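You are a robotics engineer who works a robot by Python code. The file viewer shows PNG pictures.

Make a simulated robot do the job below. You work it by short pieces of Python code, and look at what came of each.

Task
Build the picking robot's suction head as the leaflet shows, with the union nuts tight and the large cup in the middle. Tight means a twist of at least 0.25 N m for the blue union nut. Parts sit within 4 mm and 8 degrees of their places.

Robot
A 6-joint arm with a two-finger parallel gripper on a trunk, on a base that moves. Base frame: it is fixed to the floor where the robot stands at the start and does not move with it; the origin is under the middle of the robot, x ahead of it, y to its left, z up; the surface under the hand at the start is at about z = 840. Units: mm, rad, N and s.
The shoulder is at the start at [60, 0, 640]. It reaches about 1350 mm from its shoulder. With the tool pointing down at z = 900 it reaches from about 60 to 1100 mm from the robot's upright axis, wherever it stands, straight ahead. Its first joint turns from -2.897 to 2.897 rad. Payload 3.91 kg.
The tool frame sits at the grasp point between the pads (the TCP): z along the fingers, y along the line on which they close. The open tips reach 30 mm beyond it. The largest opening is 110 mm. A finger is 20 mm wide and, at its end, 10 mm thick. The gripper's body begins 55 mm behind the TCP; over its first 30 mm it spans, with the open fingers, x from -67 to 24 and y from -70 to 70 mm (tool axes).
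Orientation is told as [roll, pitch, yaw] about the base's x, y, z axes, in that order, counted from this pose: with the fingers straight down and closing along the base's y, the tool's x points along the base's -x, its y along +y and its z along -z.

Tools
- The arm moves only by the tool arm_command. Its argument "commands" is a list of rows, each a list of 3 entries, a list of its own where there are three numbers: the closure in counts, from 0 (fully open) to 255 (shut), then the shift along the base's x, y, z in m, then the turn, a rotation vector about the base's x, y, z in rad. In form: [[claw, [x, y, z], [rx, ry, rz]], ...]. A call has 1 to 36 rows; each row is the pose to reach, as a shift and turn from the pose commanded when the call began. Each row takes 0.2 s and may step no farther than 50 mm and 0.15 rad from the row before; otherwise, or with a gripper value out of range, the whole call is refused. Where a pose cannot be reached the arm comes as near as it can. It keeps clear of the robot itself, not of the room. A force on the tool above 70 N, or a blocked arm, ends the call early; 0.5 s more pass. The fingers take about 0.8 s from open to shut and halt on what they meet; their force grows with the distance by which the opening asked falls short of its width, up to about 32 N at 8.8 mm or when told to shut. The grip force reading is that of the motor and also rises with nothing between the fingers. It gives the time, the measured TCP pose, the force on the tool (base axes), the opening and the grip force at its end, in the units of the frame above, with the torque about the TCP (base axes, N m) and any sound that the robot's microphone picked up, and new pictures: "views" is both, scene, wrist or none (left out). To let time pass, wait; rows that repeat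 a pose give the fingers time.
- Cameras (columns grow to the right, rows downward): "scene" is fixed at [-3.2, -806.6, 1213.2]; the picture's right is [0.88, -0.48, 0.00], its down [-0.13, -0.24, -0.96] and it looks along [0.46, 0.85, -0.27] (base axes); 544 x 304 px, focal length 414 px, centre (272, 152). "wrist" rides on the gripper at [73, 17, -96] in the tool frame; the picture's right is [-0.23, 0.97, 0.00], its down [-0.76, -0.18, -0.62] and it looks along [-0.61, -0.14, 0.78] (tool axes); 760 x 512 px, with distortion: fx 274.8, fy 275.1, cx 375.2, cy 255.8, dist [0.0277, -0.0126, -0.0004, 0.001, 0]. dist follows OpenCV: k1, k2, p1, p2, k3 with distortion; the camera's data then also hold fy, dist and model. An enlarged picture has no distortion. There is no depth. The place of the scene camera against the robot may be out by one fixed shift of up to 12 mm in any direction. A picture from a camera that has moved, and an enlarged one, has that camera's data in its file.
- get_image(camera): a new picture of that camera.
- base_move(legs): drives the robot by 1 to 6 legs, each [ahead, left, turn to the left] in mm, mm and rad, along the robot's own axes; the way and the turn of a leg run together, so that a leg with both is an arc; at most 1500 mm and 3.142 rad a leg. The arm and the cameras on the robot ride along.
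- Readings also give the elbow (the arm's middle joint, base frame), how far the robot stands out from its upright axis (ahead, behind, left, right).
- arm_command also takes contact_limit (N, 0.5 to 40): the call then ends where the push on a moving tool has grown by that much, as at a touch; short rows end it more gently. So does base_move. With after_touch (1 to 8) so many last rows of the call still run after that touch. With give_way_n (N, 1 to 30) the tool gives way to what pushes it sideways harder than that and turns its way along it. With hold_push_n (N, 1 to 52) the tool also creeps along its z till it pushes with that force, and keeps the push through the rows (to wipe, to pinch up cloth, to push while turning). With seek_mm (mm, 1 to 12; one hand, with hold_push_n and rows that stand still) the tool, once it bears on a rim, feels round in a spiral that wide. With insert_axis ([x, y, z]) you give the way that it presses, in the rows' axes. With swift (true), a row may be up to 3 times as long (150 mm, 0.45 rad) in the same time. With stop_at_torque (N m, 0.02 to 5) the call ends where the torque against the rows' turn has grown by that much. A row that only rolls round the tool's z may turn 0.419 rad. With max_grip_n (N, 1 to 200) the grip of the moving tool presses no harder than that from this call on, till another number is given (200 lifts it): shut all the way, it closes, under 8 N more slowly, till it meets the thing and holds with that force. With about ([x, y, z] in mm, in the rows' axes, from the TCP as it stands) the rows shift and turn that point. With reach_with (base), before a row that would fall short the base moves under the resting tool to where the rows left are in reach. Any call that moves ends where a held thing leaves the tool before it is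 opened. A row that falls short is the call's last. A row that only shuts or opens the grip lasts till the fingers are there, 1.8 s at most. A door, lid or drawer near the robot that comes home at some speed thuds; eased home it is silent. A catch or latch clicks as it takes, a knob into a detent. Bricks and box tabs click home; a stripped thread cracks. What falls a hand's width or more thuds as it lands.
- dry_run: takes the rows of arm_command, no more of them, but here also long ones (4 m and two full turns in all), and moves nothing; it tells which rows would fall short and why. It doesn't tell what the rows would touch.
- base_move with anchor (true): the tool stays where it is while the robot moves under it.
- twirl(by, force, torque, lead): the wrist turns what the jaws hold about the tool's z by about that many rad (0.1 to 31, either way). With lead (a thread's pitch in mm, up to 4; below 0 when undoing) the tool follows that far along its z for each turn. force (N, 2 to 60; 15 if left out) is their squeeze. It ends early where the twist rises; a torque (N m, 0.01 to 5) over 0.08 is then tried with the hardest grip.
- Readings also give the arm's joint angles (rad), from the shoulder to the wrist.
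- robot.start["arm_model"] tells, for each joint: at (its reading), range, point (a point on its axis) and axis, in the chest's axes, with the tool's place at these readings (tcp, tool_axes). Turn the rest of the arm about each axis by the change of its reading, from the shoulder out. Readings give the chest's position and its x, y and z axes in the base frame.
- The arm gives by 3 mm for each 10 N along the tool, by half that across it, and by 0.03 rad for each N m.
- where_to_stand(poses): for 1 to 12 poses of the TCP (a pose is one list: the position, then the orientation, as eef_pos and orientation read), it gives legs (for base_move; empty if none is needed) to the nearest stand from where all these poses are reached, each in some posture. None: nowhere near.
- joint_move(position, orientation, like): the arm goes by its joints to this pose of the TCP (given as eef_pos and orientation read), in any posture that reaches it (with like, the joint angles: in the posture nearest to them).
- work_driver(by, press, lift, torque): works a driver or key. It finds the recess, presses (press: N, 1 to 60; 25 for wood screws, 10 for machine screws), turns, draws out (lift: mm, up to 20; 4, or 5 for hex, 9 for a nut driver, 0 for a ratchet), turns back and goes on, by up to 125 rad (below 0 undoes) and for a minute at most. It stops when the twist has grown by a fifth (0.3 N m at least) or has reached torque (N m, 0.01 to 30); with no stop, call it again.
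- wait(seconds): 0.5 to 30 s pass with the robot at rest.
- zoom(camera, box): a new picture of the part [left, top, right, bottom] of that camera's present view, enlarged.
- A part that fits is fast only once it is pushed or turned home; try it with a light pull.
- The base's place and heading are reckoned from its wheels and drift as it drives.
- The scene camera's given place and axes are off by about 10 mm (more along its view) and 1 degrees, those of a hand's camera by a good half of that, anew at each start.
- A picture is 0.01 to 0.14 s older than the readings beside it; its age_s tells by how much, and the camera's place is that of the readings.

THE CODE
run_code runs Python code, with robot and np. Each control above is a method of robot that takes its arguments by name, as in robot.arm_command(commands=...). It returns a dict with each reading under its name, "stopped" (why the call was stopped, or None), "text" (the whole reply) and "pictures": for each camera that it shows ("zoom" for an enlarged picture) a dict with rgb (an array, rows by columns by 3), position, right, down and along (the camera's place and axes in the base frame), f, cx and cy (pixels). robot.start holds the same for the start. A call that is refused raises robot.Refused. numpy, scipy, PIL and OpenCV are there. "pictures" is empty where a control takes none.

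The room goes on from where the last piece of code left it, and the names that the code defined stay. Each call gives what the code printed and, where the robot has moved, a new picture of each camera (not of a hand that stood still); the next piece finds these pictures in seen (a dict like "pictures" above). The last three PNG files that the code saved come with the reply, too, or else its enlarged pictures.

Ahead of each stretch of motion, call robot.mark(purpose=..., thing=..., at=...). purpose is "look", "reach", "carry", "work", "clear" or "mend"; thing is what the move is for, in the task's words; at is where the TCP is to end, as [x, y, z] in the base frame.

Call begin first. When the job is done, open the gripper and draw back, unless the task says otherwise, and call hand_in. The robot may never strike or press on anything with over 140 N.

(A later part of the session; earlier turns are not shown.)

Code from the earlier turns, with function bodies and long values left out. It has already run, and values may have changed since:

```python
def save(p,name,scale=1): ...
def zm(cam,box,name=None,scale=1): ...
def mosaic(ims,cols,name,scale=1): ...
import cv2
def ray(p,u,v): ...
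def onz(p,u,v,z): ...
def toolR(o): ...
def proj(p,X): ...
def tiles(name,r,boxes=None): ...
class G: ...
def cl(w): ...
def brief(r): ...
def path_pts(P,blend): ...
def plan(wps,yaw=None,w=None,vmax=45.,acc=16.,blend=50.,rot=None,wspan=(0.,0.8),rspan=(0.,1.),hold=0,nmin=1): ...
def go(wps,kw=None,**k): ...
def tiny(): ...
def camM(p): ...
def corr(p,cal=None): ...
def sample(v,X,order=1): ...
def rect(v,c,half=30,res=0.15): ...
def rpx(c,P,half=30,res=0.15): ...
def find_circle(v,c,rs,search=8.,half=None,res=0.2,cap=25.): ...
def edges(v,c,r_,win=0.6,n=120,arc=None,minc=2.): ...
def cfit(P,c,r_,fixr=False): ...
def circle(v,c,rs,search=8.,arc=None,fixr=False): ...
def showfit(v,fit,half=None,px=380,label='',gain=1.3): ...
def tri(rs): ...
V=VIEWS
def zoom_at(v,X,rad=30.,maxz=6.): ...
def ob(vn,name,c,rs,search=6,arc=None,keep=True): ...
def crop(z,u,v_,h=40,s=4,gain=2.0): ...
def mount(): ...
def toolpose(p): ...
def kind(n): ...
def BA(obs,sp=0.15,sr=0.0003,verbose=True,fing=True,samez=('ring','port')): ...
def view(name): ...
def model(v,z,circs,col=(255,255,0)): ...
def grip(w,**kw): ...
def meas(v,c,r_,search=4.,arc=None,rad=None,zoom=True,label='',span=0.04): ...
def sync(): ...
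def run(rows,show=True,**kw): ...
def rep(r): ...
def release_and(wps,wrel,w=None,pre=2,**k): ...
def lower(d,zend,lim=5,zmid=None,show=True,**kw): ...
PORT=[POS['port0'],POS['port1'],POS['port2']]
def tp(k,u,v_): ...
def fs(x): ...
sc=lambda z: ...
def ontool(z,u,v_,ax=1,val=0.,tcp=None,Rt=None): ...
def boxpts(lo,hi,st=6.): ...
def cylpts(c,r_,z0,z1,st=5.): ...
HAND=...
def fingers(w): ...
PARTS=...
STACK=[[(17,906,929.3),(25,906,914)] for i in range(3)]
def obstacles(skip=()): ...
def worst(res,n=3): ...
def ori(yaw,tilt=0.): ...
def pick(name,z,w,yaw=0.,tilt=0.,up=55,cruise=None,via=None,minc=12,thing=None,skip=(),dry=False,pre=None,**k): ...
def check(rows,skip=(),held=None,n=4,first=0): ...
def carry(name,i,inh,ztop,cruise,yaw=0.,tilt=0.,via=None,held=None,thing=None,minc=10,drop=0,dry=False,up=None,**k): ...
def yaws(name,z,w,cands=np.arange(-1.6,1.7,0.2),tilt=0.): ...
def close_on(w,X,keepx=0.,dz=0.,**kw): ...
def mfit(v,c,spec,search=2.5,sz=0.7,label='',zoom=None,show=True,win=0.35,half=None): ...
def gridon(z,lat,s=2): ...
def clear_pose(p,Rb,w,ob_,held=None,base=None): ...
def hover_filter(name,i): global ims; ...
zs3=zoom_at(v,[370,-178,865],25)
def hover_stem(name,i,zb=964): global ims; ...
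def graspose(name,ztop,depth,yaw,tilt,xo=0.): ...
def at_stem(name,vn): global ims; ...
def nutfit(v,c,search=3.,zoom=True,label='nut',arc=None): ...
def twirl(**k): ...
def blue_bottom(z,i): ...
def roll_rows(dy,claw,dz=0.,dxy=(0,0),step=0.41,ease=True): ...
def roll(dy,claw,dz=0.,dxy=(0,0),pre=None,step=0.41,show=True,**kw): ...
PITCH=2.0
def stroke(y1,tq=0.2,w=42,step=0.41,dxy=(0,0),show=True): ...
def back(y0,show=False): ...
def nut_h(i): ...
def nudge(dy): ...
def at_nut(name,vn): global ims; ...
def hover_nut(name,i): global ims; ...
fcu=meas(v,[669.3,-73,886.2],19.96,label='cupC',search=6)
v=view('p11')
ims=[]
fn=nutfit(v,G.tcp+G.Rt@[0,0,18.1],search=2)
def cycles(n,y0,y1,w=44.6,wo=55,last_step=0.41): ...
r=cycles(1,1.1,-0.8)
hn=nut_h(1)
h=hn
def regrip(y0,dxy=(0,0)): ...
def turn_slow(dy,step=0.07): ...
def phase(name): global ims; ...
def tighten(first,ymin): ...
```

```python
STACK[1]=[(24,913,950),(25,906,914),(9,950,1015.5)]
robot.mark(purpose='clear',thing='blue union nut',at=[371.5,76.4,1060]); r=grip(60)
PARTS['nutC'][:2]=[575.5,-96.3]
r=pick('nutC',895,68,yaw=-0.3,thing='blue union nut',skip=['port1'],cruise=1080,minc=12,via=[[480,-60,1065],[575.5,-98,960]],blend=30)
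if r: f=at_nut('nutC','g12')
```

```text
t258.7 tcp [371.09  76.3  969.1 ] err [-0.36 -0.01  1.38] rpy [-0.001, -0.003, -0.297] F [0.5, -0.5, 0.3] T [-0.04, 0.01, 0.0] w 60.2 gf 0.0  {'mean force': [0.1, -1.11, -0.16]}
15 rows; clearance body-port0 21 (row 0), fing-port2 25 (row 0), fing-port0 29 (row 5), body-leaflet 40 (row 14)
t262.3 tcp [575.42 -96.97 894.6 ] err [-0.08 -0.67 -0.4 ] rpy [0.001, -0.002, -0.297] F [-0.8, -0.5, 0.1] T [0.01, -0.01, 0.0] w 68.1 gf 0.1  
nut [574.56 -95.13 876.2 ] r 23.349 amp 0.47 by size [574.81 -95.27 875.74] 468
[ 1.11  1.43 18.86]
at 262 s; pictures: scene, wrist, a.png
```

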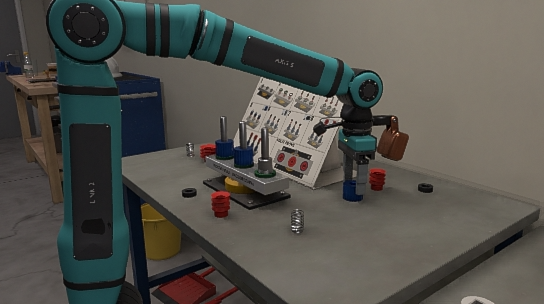

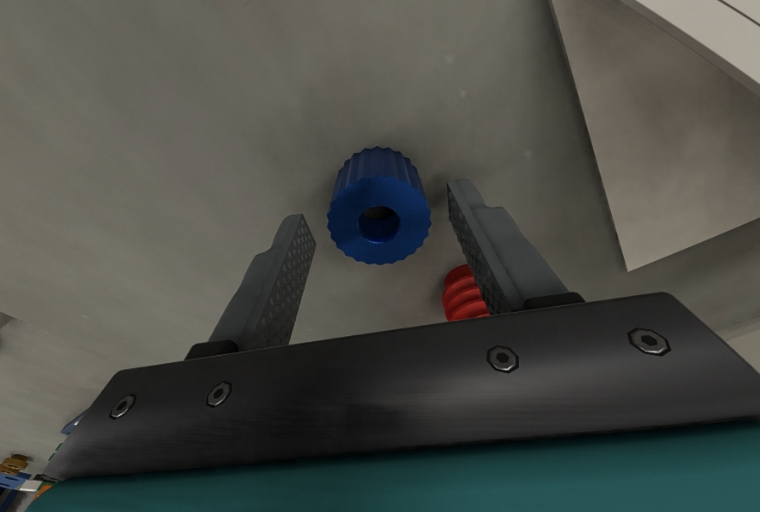

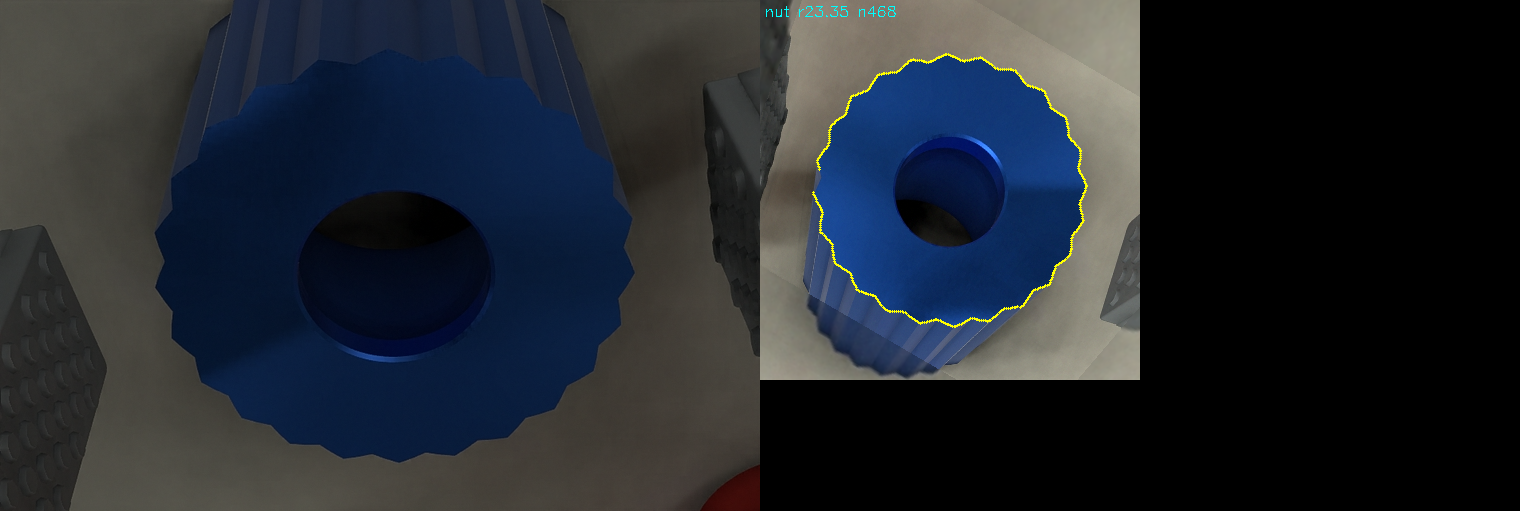

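```python
e=G.Rt.T@(f['X']-G.tcp)
r,d=close_on(38,f['X'],keepx=0.)
inh=np.array([0,0,e[2]])
r=carry('nutC',0,inh,1015.5+14+36.5,1105,yaw=1.05,held=(24,18,56),thing='blue union nut',drop=108,up=975,via=[[450,-90,1100]],rspan=(.3,.95))
if r: fn,hd,pp=hover_nut('h12',0)
```

```text
t262.9 tcp [575.54 -96.3  895.42] err [ 0.65 -1.69  0.42] rpy [0.0, 0.001, -0.298] F [-0.2, 0.2, -0.6] T [0.02, 0.07, -0.01] w 47.2 gf 28.1  
19 rows; clearance body-leaflet 39 (row 0), held-cupC 49 (row 2), lamp-cupC 50 (row 0), fing-cupC 52 (row 0)
t267.1 tcp [ 384.57  -13.21 1084.8 ] err [-0.93 -0.56 -0.06] rpy [0.003, -0.003, 1.047] F [1.1, 0.4, -0.2] T [0.02, 0.0, 0.01] w 47.2 gf 28.5  
nut [ 384.48  -13.4  1065.94] r 23.552 amp 0.48 by size [ 384.28  -13.63 1066.4 ] 394
in hand [ 0.57 -0.01 18.39]
head [384.23 -12.54 944.86] inl 73/80
port [384.4  -12.94 929.21] inl 52/52
head [  -0.05    1.08 -121.54] port [   0.12    0.69 -137.2 ] cmd frame [385.16 -11.98 944.93]
at 267 s; pictures: scene, wrist, a.png
```

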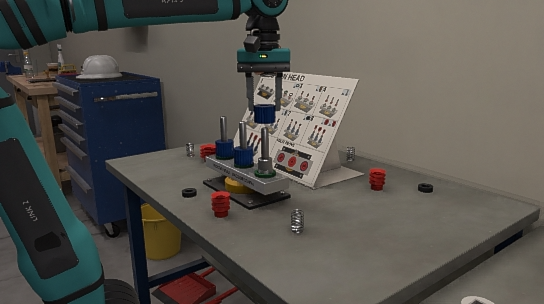

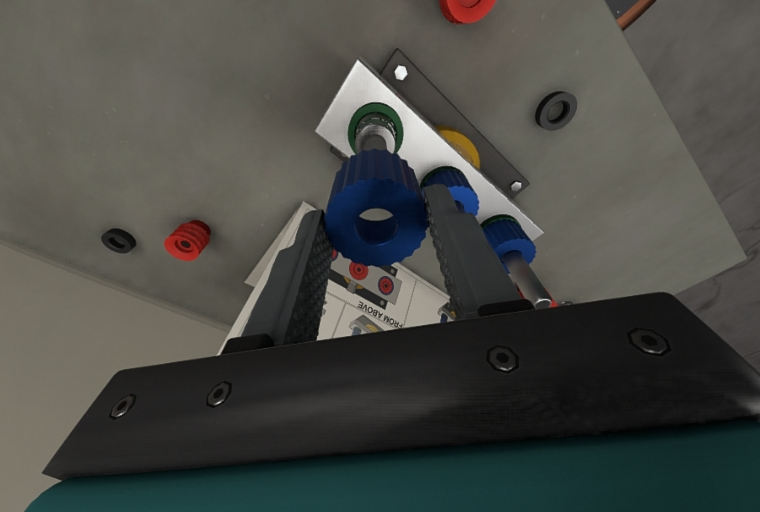

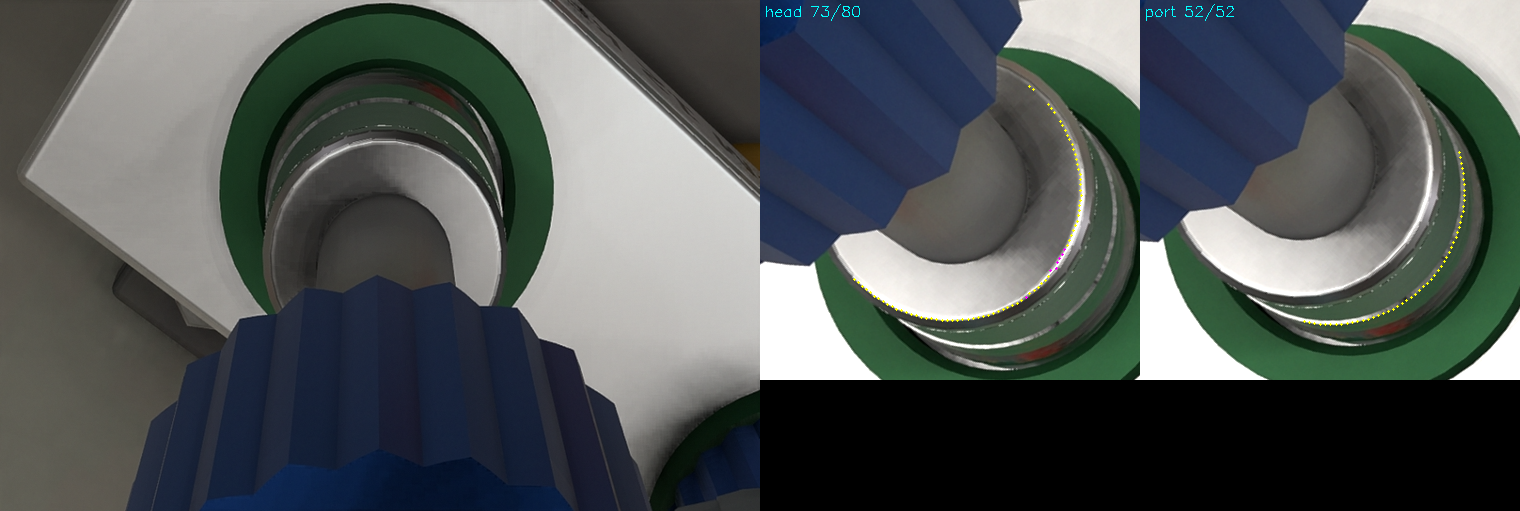

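```python
r=lower([0.1,0.55],969,lim=6,zmid=1074); G.yaw=1.05
h=nut_h(0); print(h)
if 920.5<h<922.3:
    robot.mark(purpose='work',thing='blue union nut',at=[385.5,-12.6,968])
    F=np.array(r['ft_force'][:2]); v=view('p12'); ims=[]; fn=nutfit(v,G.tcp+G.Rt@[0.5,0,18.3],search=2); e=(fn['X']-G.tcp)[:2]; print('nut-tcp',e)
    r=roll(-3.8,G.claw,dz=-1.55,dxy=tuple(np.clip(F*0.13,-.5,.5)),step=0.35,stop_at_torque=0.25); hn=nut_h(0); print('h',hn,h-hn); adv=h-hn; h=hn
    while adv>1.0 and h>915.0 and not r['stopped']:
        r=cycles(1,1.05,-2.75); hn=nut_h(0); print('h',hn,h-hn); adv=h-hn; h=hn
save(G.nz,'b.png',1.5)
```

```text
t272.5 tcp [384.88 -11.82 977.  ] err [-0.72  0.27  0.04] rpy [0.003, -0.003, 1.049] F [-1.5, -1.5, 0.8] T [0.01, -0.07, 0.04] w 47.2 gf 28.0 stopped in row 24: the force on the tool changed by as much as was ask 
921.549999999985
nut [384.49 -12.32 958.7 ] r 23.359 amp 0.47 by size [384.67 -12.12 958.28] 342
nut-tcp [-0.21 -0.3 ]
t275.7 tcp [384.39 -13.28 975.08] err [-1.02 -0.99 -0.33] rpy [0.003, -0.004, -2.75] F [-1.1, -1.7, 2.6] T [0.0, -0.03, 0.04] w 47.2 gf 28.2  
h 920.349999999986 1.1999999999989086
t282.5 tcp [382.39 -12.78 973.4 ] err [-3.01 -0.49 -0.79] rpy [0.004, -0.005, -2.749] F [-2.4, -4.0, 0.2] T [-0.19, 0.06, 0.04] w 47.6 gf 11.0  
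h 919.0999999999872 1.2499999999988631
t289.5 tcp [383.29 -14.43 973.02] err [-2.11 -2.14  0.04] rpy [0.005, -0.006, -2.748] F [-0.9, -1.7, -0.2] T [0.01, -0.01, 0.01] w 47.5 gf 9.9  
h 917.9499999999882 1.149999999998954
t295.6 tcp [384.07 -13.84 970.76] err [-1.34 -1.55 -1.01] rpy [0.005, -0.005, -2.748] F [-1.5, -1.9, -0.5] T [-0.03, -0.01, 0.03] w 47.8 gf 10.1  
h 916.6999999999894 1.2499999999988631
t301.8 tcp [381.8  -12.9  970.27] err [-3.61 -0.61 -0.3 ] rpy [0.005, -0.006, -2.751] F [-1.5, -1.9, 0.0] T [-0.02, 0.03, 0.04] w 47.6 gf 9.1  
h 915.5499999999904 1.149999999998954
t307.7 tcp [383.5  -13.27 968.67] err [-1.9  -0.98 -0.69] rpy [0.001, -0.004, -2.748] F [-1.5, -0.8, 0.1] T [-0.01, 0.0, 0.0] w 47.6 gf 9.4  
h 914.3499999999915 1.1999999999989086
at 308 s; pictures: scene, wrist, b.png
```

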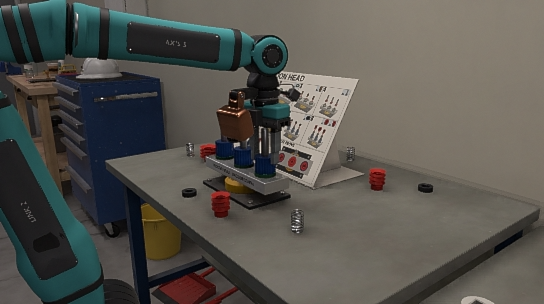

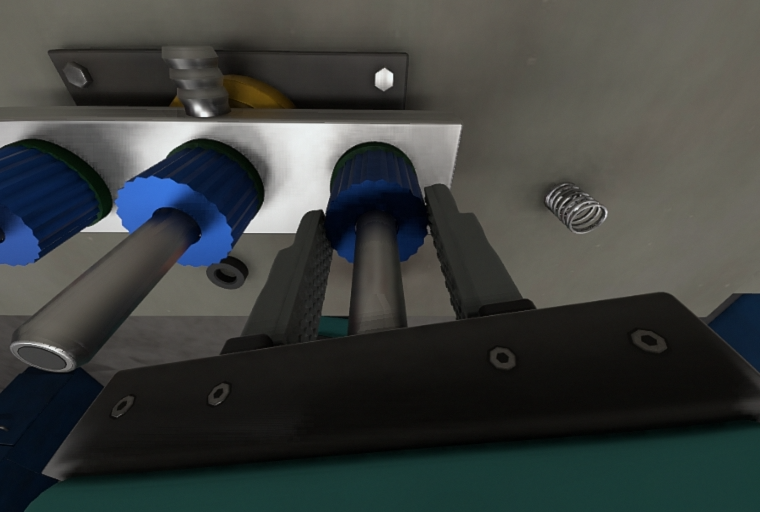

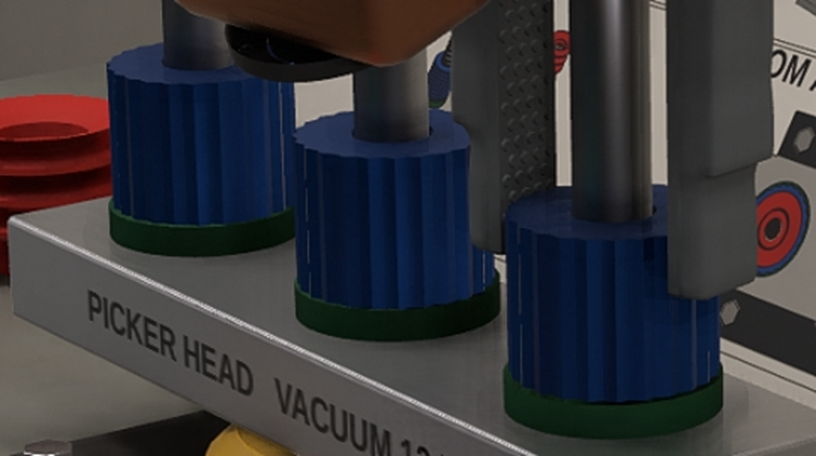

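```python
regrip(1.05,dxy=(-0.25,-0.25))
r=turn_slow(-1.3,step=0.15)
def tighten(ymin):
    T=G.r['torque'][2]
    while T<0.38 and not G.r['stopped']:
        dy=-0.17 if T<0.09 else -max(0.04,(0.48-T)/2.6)
        if G.yaw+dy<ymin: break
        r=turn_slow(dy); T=r['torque'][2]
    return T
T=tighten(-2.7); print(nut_h(0),G.yaw); save(G.nz,'b.png',1.5)
```

```text
t311.3 tcp [383.94 -12.2  968.25] err [-1.22  0.34 -1.11] rpy [0.003, 0.003, 1.053] F [0.8, -1.8, 0.0] T [-0.08, -0.09, 0.02] w 47.4 gf 31.8  
t313.6 tcp [385.59 -13.88 967.77] err [ 0.43 -1.34 -1.18] rpy [0.001, 0.002, -0.245] F [-1.4, -2.5, 0.1] T [-0.41, 0.02, -0.05] w 47.4 gf 31.0  
t314.5 tcp [384.44 -12.72 968.28] err [-0.72 -0.19 -0.61] rpy [-0.0, 0.0, -0.418] F [-1.2, -1.9, -0.4] T [-0.07, 0.02, 0.0] w 47.4 gf 32.0  
t315.7 tcp [385.33 -13.44 968.65] err [ 0.18 -0.9  -0.19] rpy [-0.0, -0.003, -0.585] F [1.4, -1.7, 0.6] T [0.0, 0.0, 0.01] w 47.4 gf 31.8  
t316.6 tcp [383.96 -13.6  968.93] err [-1.2  -1.06  0.14] rpy [0.001, -0.006, -0.755] F [-0.5, -1.5, 2.0] T [0.17, -0.06, 0.06] w 47.4 gf 32.1  
t317.8 tcp [384.3  -13.86 968.37] err [-0.86 -1.32 -0.36] rpy [-0.0, -0.004, -0.927] F [-1.2, -1.8, 0.1] T [0.13, -0.14, 0.06] w 47.4 gf 31.6  
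t318.7 tcp [385.14 -13.3  968.91] err [-0.01 -0.76  0.23] rpy [0.001, -0.005, -1.097] F [-0.4, -2.6, -0.2] T [-0.05, -0.05, 0.06] w 47.4 gf 32.3  
t319.7 tcp [383.85 -14.44 967.87] err [-1.31 -1.9  -0.75] rpy [-0.0, -0.005, -1.266] F [-2.4, -2.0, 0.6] T [-0.18, 0.29, 0.1] w 47.4 gf 32.1  
t320.7 tcp [383.38 -13.26 968.54] err [-1.78 -0.73 -0.04] rpy [0.002, 0.0, -1.405] F [-0.7, -0.9, 2.9] T [-0.02, 0.06, 0.32] w 47.4 gf 32.5  
t321.5 tcp [385.42 -13.37 968.77] err [ 0.26 -0.83  0.21] rpy [0.002, 0.001, -1.464] F [-2.1, 1.8, 0.4] T [0.04, -0.01, 0.34] w 47.4 gf 31.7  
t322.4 tcp [383.44 -13.9  967.61] err [-1.72 -1.36 -0.93] rpy [0.001, -0.003, -1.518] F [-0.9, -1.1, -0.1] T [-0.02, -0.01, 0.48] w 47.4 gf 32.0  
913.749999999992 -1.5315384615384615
at 322 s; pictures: scene, wrist, b.png
```

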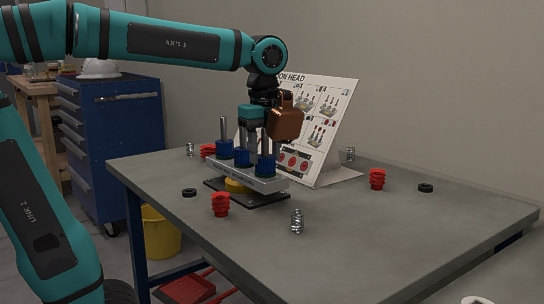

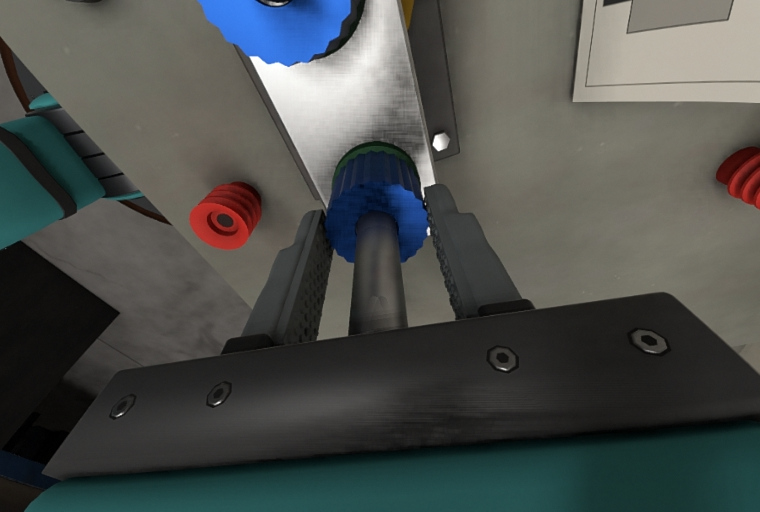

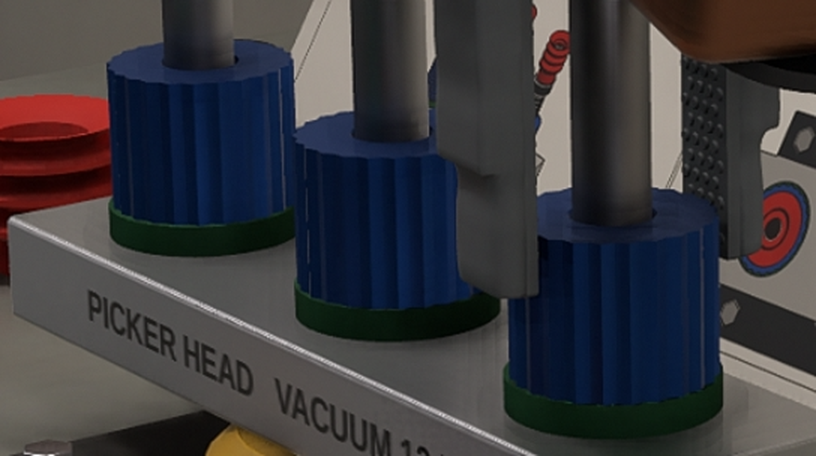

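```python
STACK[0]=[(24,913,950),(25,906,914),(9,950,1015.5)]
robot.mark(purpose='clear',thing='blue union nut',at=[385.5,-12.6,1060]); r=grip(58)
v=view('n3')
C=lambda n:corr(V[n]['full'])
print('blue box top corner',tri([ray(C('g5'),135,365),ray(C('h5'),125,348),ray(C('g7'),38,272),ray(C('p6'),13,295)]))
print('other corner',tri([ray(C('g5'),38,345),ray(C('h5'),30,326),ray(C('t1'),0,300)][:2]))
print('foot',onz(C('g7'),36,318,0),'black thing',onz(C('n3'),120,313,0),onz(C('n3'),24,242,0),onz(C('n3'),65,382,0))
zb=zm('wrist',[0,200,300,420])
zS=zm('scene',[275,200,325,240]); q=sc(zS); im=cv2.resize(zS['rgb'],None,fx=1.5,fy=1.5); th=np.linspace(0,2*np.pi,40)
ims=[]
for vn in ('h6',):
    for zt in (880,):
        fsp=ob(vn,'sprB',[370,-178,zt],np.arange(11,13.6,.2),search=5,keep=False)
for zz in (839.7,880):
    for u in proj(q,np.c_[fsp['c'][0]+fsp['r']*np.cos(th),fsp['c'][1]+fsp['r']*np.sin(th),np.full(40,zz)])*1.5: cv2.circle(im,(int(u[0]),int(u[1])),1,(255,255,0),-1)
mosaic([np.clip(zb['rgb']*2.5,0,255).astype(np.uint8),im,ims[0],model(V['h6'],zs3,[(fsp['c'],fsp['r']),(fsp['c']-[0,0,40.3],fsp['r'])])],2,'a.png')
```

```text
t322.9 tcp [384.99 -12.31 968.6 ] err [-0.17  0.23  0.06] rpy [-0.001, -0.002, -1.527] F [0.3, 0.9, 0.0] T [-0.01, 0.0, -0.02] w 58.3 gf 0.1  {'mean force': [-0.75, -0.81, -0.23]}
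blue box top corner (array([ -153.85, -2173.93,    -3.45]), [11.85, 6.24, 4.35, 8.65])
other corner (array([ -669.46, -2240.14,     6.77]), [4.61, 4.61])
foot [  -71.31 -2600.03     0.  ] black thing [-1286.25  -918.07     0.  ] [-1354.51  -390.9      0.  ] [-2295.82 -1544.44     0.  ]
h6 sprB [ 371.24 -174.83  880.  ] 12.36 116
at 323 s; pictures: scene, wrist, a.png
```

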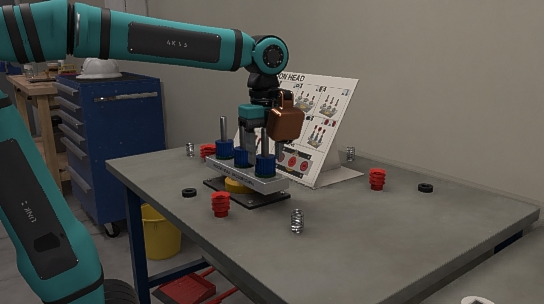

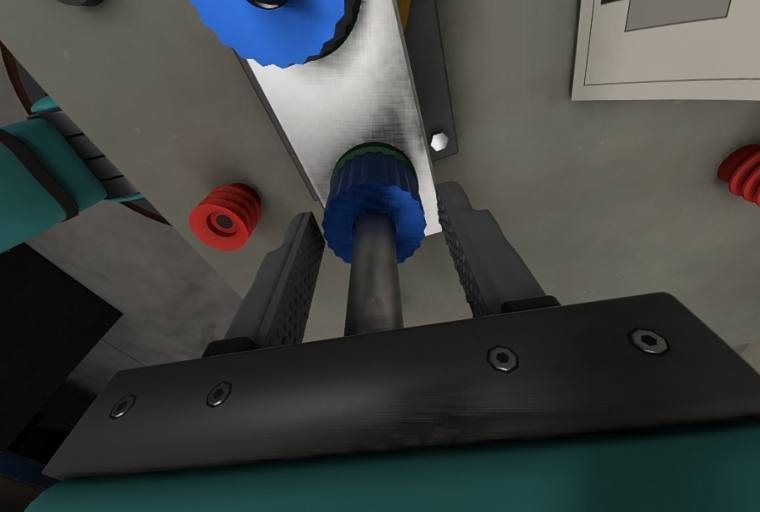

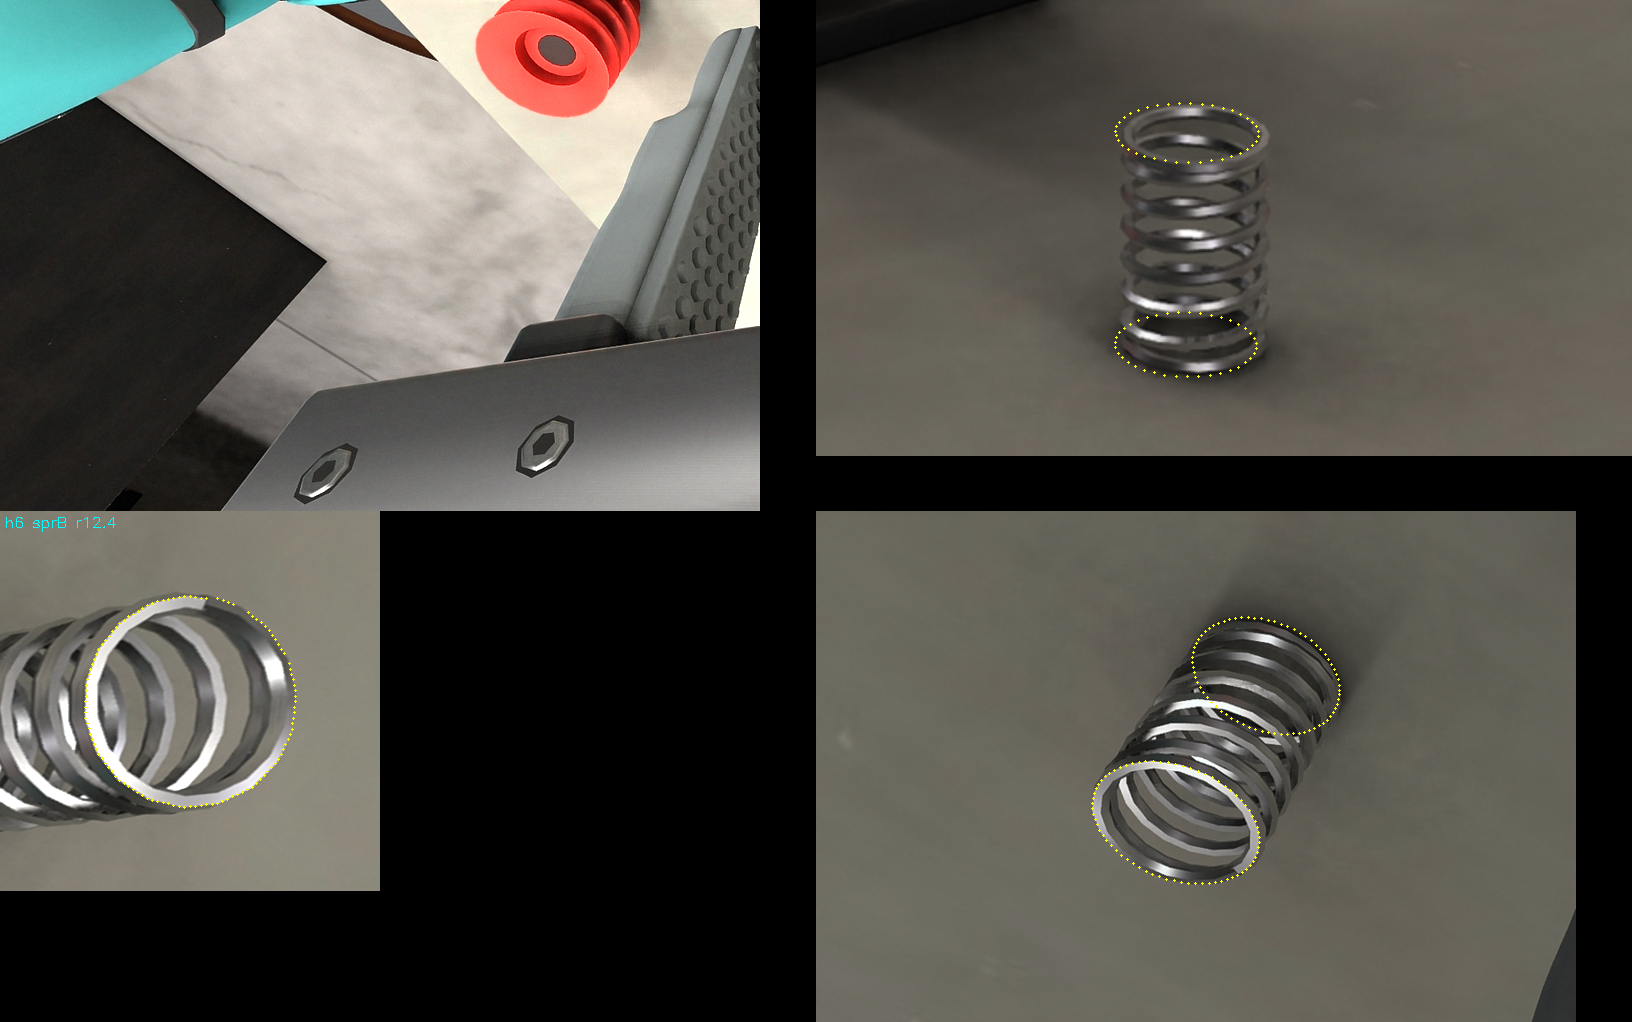

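```python
PARTS['sprB']=[371.7,-175.4,13,880]; PARTS['sprA'][3]=880; PARTS['sprC'][3]=880
r=pick('sprB',894,44,yaw=-1.1,thing='spring',skip=['port0'],cruise=1080,minc=12,via=[[373,-165,1050]],blend=35,wspan=(.3,.8))
RS=12.4
def at_spr(name,vn):
    global ims
    v=view(vn); ims=[]; f=meas(v,np.r_[PARTS[name][:2],879.7],RS,label='spring',search=5,rad=24); print(G.Rt.T@(f['X']-G.tcp),G.Rt.T@(f['c']-G.tcp))
    mosaic([v['tiles'][0],np.hstack(ims)],2,'a.png'); return f
if r: f=at_spr('sprB','g13')
```

```text
13 rows; clearance fing-bar 35 (row 0), cam-port1 48 (row 0), body-port1 58 (row 0), fing-port1 63 (row 2)
t326.2 tcp [ 370.88 -175.12  893.8 ] err [-0.82  0.28 -0.2 ] rpy [0.004, -0.002, -1.098] F [0.3, 0.8, -0.5] T [0.01, 0.03, -0.03] w 43.8 gf 0.0  
spring at z guess [ 371.72 -173.61  879.7 ] r 12.54 by size [ 371.5  -172.87  880.87] n 75
[ 1.75  1.54 12.94] [ 0.99  1.39 14.1 ]
at 326 s; pictures: scene, wrist, a.png
```

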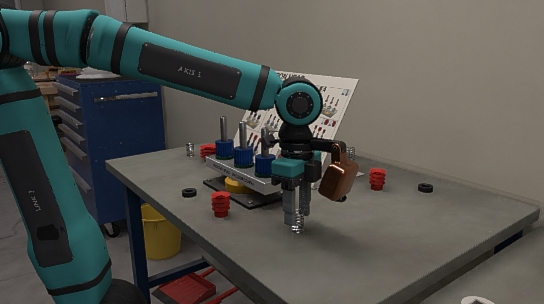

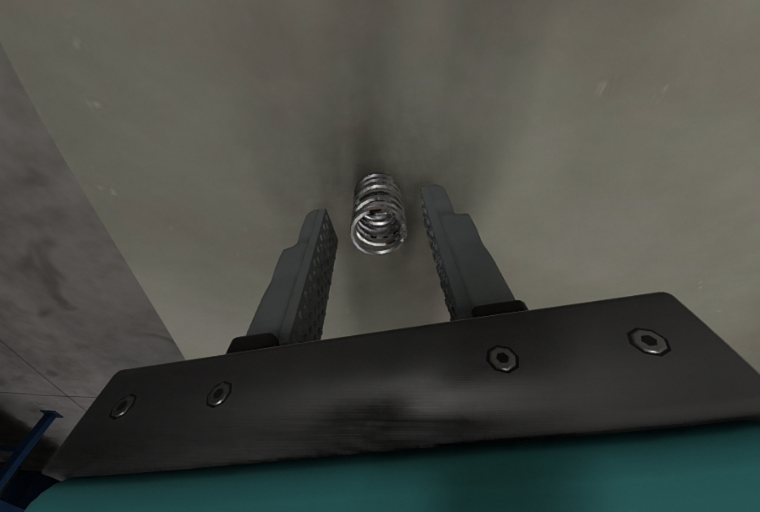

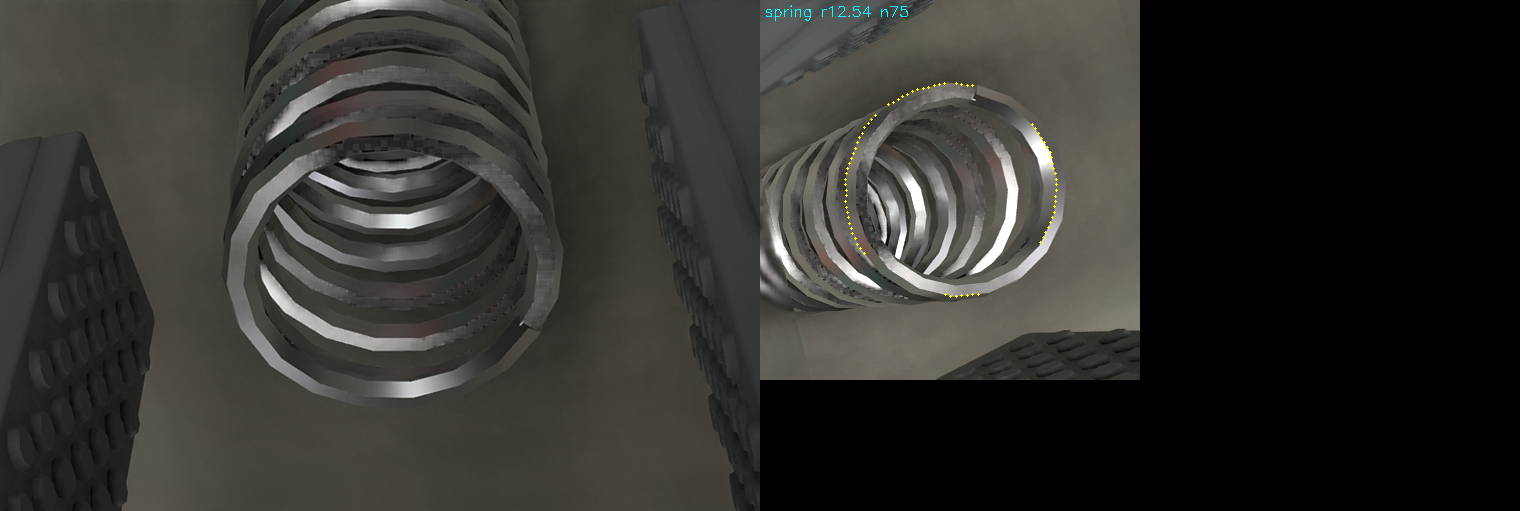

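```python
Xs=np.array([371.7,-174.2,879.7]); e=G.Rt.T@(Xs-G.tcp); print(e)
r,d=close_on(22,Xs,keepx=None)
inh=np.array([e[0],0,e[2]])
def target_nut(v,i):
    q=corr(v['full']); o=q['position']; c=np.r_[PORT[i][:2],949.9]; az=np.degrees(np.arctan2(o[1]-c[1],o[0]-c[0]))
    return nutfit(v,c,search=2.5,arc=[(az-118,az+118)],label='nut')
def hover_spr(name,i,tilt=False):
    global ims
    v=view(name); ims=[]; top=G.tcp+G.Rt@inh
    z=zoom_at(v,top-[0,0,20],26); fn=target_nut(v,i)
    im=np.clip(rect(v,top,19,0.1)*1.5,0,255).astype(np.uint8).copy()
    for rr in (12.8,10.3): cv2.circle(im,(190,190),int(rr*10),(255,255,0),1)
    print('nut-spring',fn['X']-top,fn['c']-top,'cmd frame',fn['X']-G.tcp+G.cmd)
    mosaic([model(v,z,[(top,12.8),(top-[0,0,39],12.8)]),np.hstack([im,ims[0]])],2,'a.png'); return fn['X']-top
r=carry('sprB',0,inh,1015.5+10+40,1100,yaw=-0.6,held=(13,14,54),thing='spring',drop=75,up=1070)
if r: dd=hover_spr('h13',0)
```

```text
[ 0.48  1.1  14.1 ]
t326.7 tcp [ 371.11 -176.85  893.19] err [-1.57 -1.95 -0.82] rpy [0.002, -0.002, -1.098] F [0.2, 2.2, 0.1] T [0.01, -0.02, -0.02] w 24.9 gf 10.0  
12 rows; clearance fing-port1 68 (row 11), held-port1 70 (row 11), cam-bar 83 (row 0), body-bar 86 (row 0)
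t329.7 tcp [ 385.24  -12.3  1077.92] err [-0.66  0.61 -1.69] rpy [0.002, 0.001, -0.598] F [0.3, -1.0, -0.9] T [0.01, 0.01, 0.04] w 24.9 gf 10.8  
nut [384.09 -12.28 949.9 ] r 23.308 amp 0.46 by size [384.37 -12.59 948.58] 280
nut-spring [  -0.48   -0.58 -115.23] [  -0.76   -0.28 -113.91] cmd frame [385.03 -13.2  950.27]
at 330 s; pictures: scene, wrist, a.png
```

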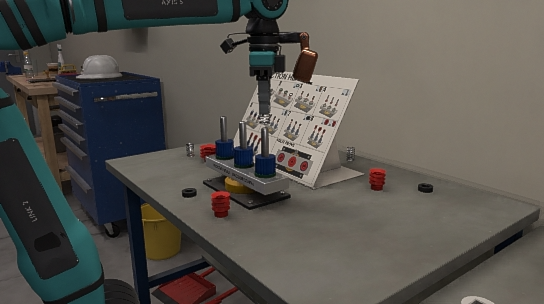

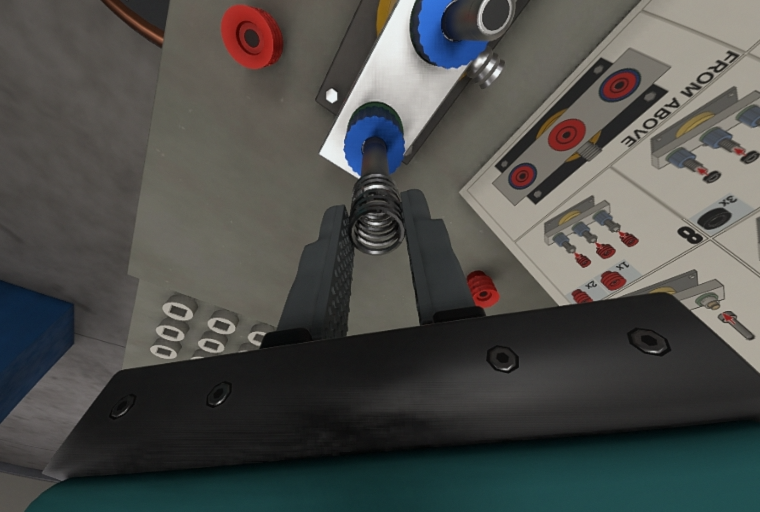

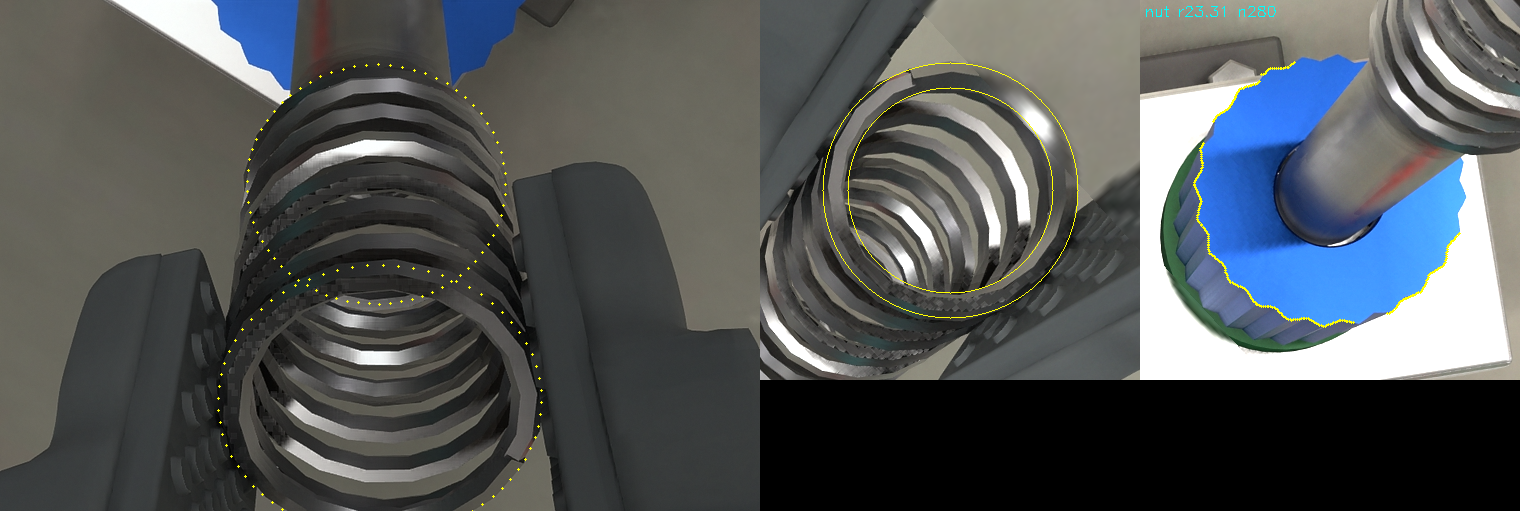

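```python
r=lower([-0.5,-0.45],1001,lim=3.5)
zs_=zm('scene',[205,110,305,180]); save(zs_,'b.png',1.5)
if G.cmd[2]<1006.5:
    STACK[0].append((13,950,990)); robot.mark(purpose='clear',thing='spring',at=[385.5,-12.6,1060]); r=grip(38)
zN=zm('scene',[165,130,235,170]); q=sc(zN); im=cv2.resize(zN['rgb'],None,fx=1.5,fy=1.5)
for zz in (839.7,879.7):
    for u in proj(q,np.c_[347+12.8*np.cos(th),443+12.8*np.sin(th),np.full(40,zz)])*1.5: cv2.circle(im,(int(u[0]),int(u[1])),1,(255,255,0),-1)
ims=[]; 
rr=[np.clip(rect(V[vn],[347,443,879.7],28.5,0.15)*1.5,0,255).astype(np.uint8).copy() for vn in ('t2','g4','h10','v1')]
for a_ in rr: cv2.circle(a_,(190,190),int(12.8/.15),(255,255,0),1)
mosaic([im,np.hstack(rr[:2])],2,'a.png')
```

```text
t333.7 tcp [ 385.37  -13.62 1004.14] err [-0.03 -0.26  0.05] rpy [0.003, 0.002, -0.6] F [-0.3, -0.1, 0.1] T [-0.01, 0.0, 0.0] w 24.9 gf 9.8 stopped in row 17: the force on the tool changed by as much as was ask 
t334.4 tcp [ 385.44  -13.61 1003.96] err [ 0.04 -0.25 -0.13] rpy [0.002, 0.003, -0.601] F [0.7, 0.5, 0.7] T [-0.03, -0.02, 0.0] w 38.3 gf 0.1  {'mean force': [-0.49, -0.28, 0.04]}
at 334 s; pictures: scene, wrist, b.png, a.png
```

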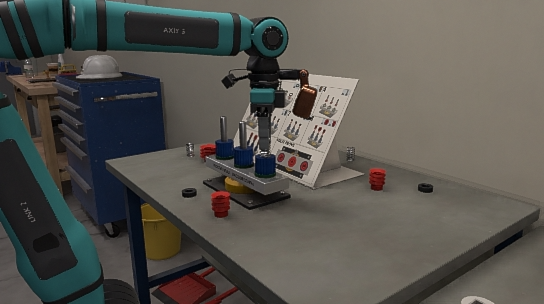

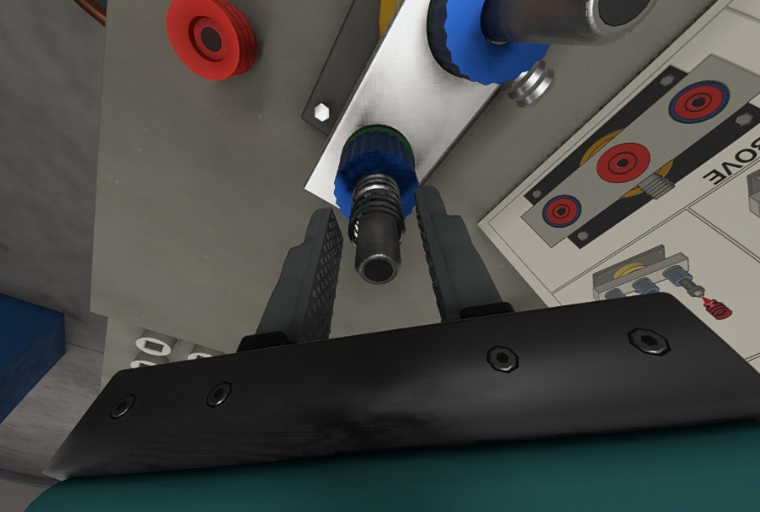

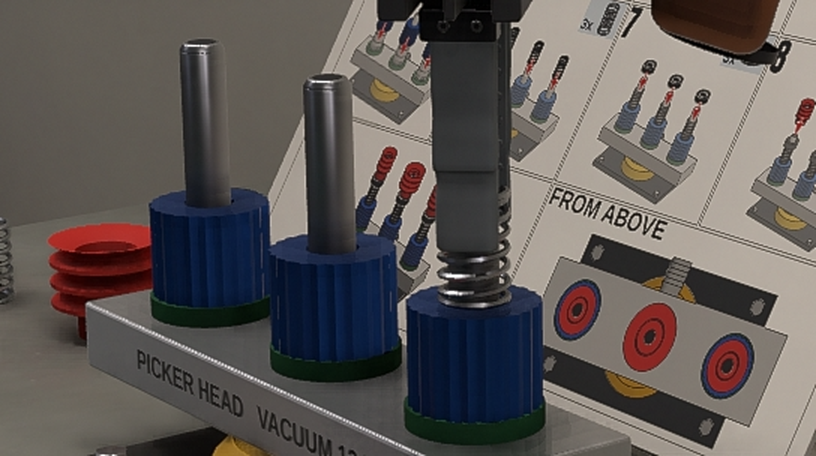

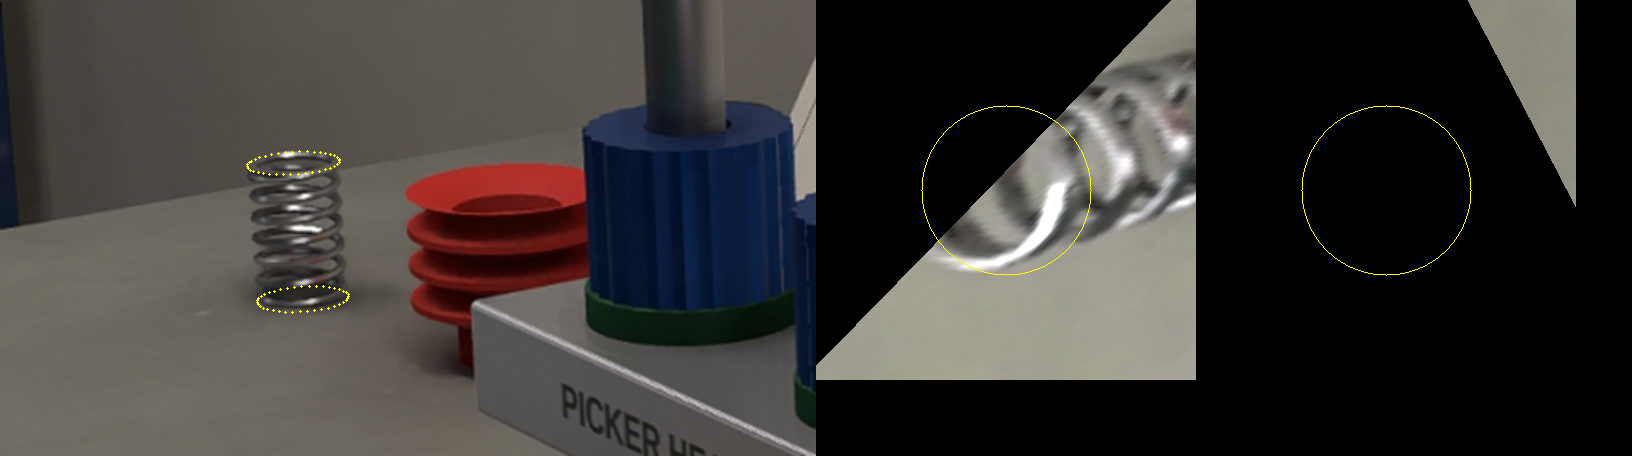

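```python
PARTS['sprA']=[348,446,13,880]
r=pick('sprA',894,46,yaw=1.3,thing='spring',skip=['port0'],cruise=1078,minc=12,via=[[355,300,1078],[348,446,1000]],blend=40,rspan=(.1,.85))
if r: f=at_spr('sprA','g14')
```

```text
22 rows; clearance fing-port1 33 (row 6), fing-port2 33 (row 9), fing-cupL 34 (row 21), body-port1 55 (row 0)
t339.9 tcp [346.84 447.38 894.16] err [-1.16  1.38  0.16] rpy [0.003, -0.004, 1.3] F [-0.2, 0.3, 0.1] T [-0.02, -0.02, 0.0] w 46.4 gf 0.0  
spring at z guess [345.89 446.43 879.7 ] r 11.91 by size [347.16 448.92 875.49] n 74
[-1.49  0.05 18.68] [ 1.22  0.62 14.45]
at 340 s; pictures: scene, wrist, a.png
```

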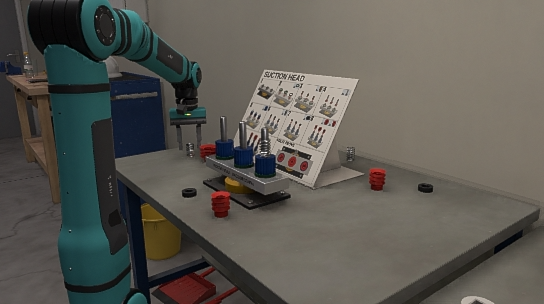

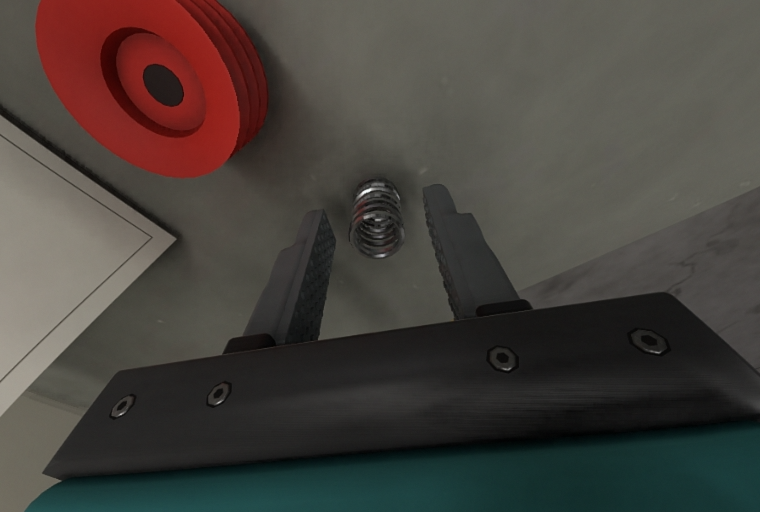

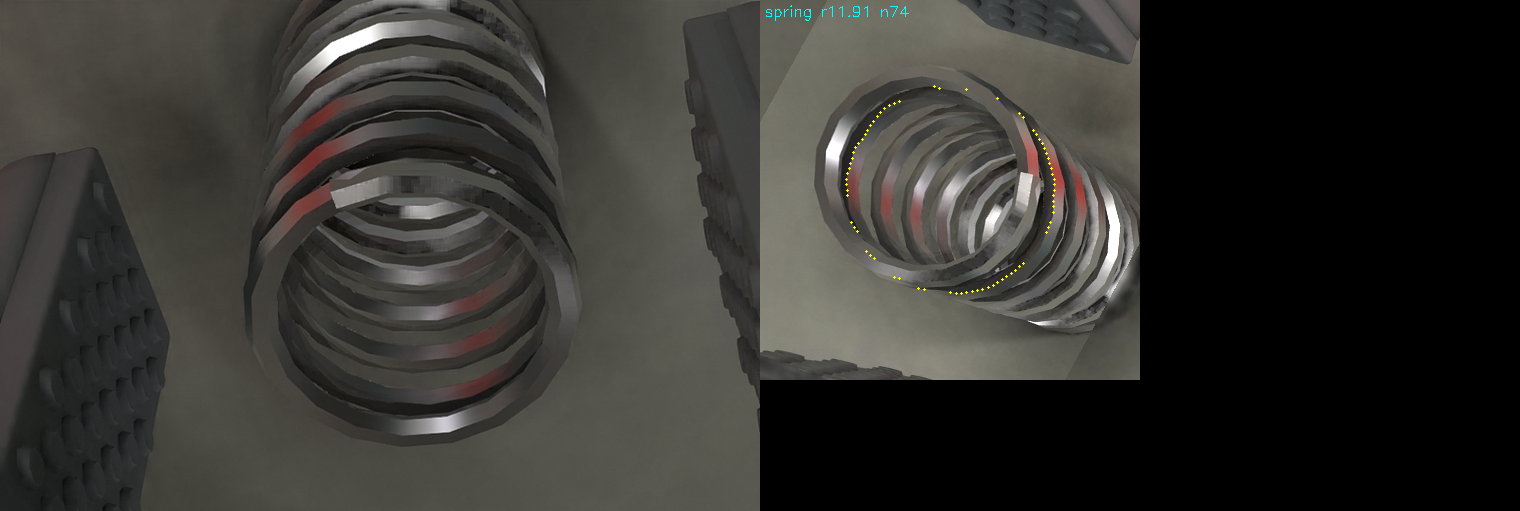

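```python
Xs=np.array([347.4,449.0,879.7]); e=G.Rt.T@(Xs-G.tcp); print(e)
r,d=close_on(22,Xs,keepx=None)
inh=np.array([e[0],0,e[2]])
r=carry('sprA',2,inh,1015.5+10+40,1100,yaw=1.3,held=(13,14,54),thing='spring',drop=75,up=1040,via=[[352,260,1100]])
if r: dd=hover_spr('h14',2)
```

```text
[-1.66 -0.15 14.46]
t340.5 tcp [347.9  447.38 895.84] err [-0.1   1.38  1.84] rpy [0.004, -0.003, 1.3] F [-0.1, -0.7, 0.8] T [0.02, 0.03, -0.02] w 24.5 gf 7.3  {'mean force': [-0.02, 0.07, 0.2]}
14 rows; clearance fing-cupL 38 (row 0), held-cupL 49 (row 0), held-port1 67 (row 13), body-cupL 68 (row 0)
t344.6 tcp [ 356.81  164.66 1079.46] err [-0.44  0.82 -0.5 ] rpy [0.004, -0.003, 1.299] F [-0.6, -0.4, -1.3] T [-0.01, 0.0, -0.01] w 24.5 gf 8.0  
nut [357.59 165.95 949.9 ] r 23.426 amp 0.47 by size [357.62 166.02 949.68] 282
nut-spring [   0.41   -0.29 -115.33] [   0.38   -0.36 -115.1 ] cmd frame [358.07 165.2  950.18]
at 345 s; pictures: scene, wrist, a.png
```

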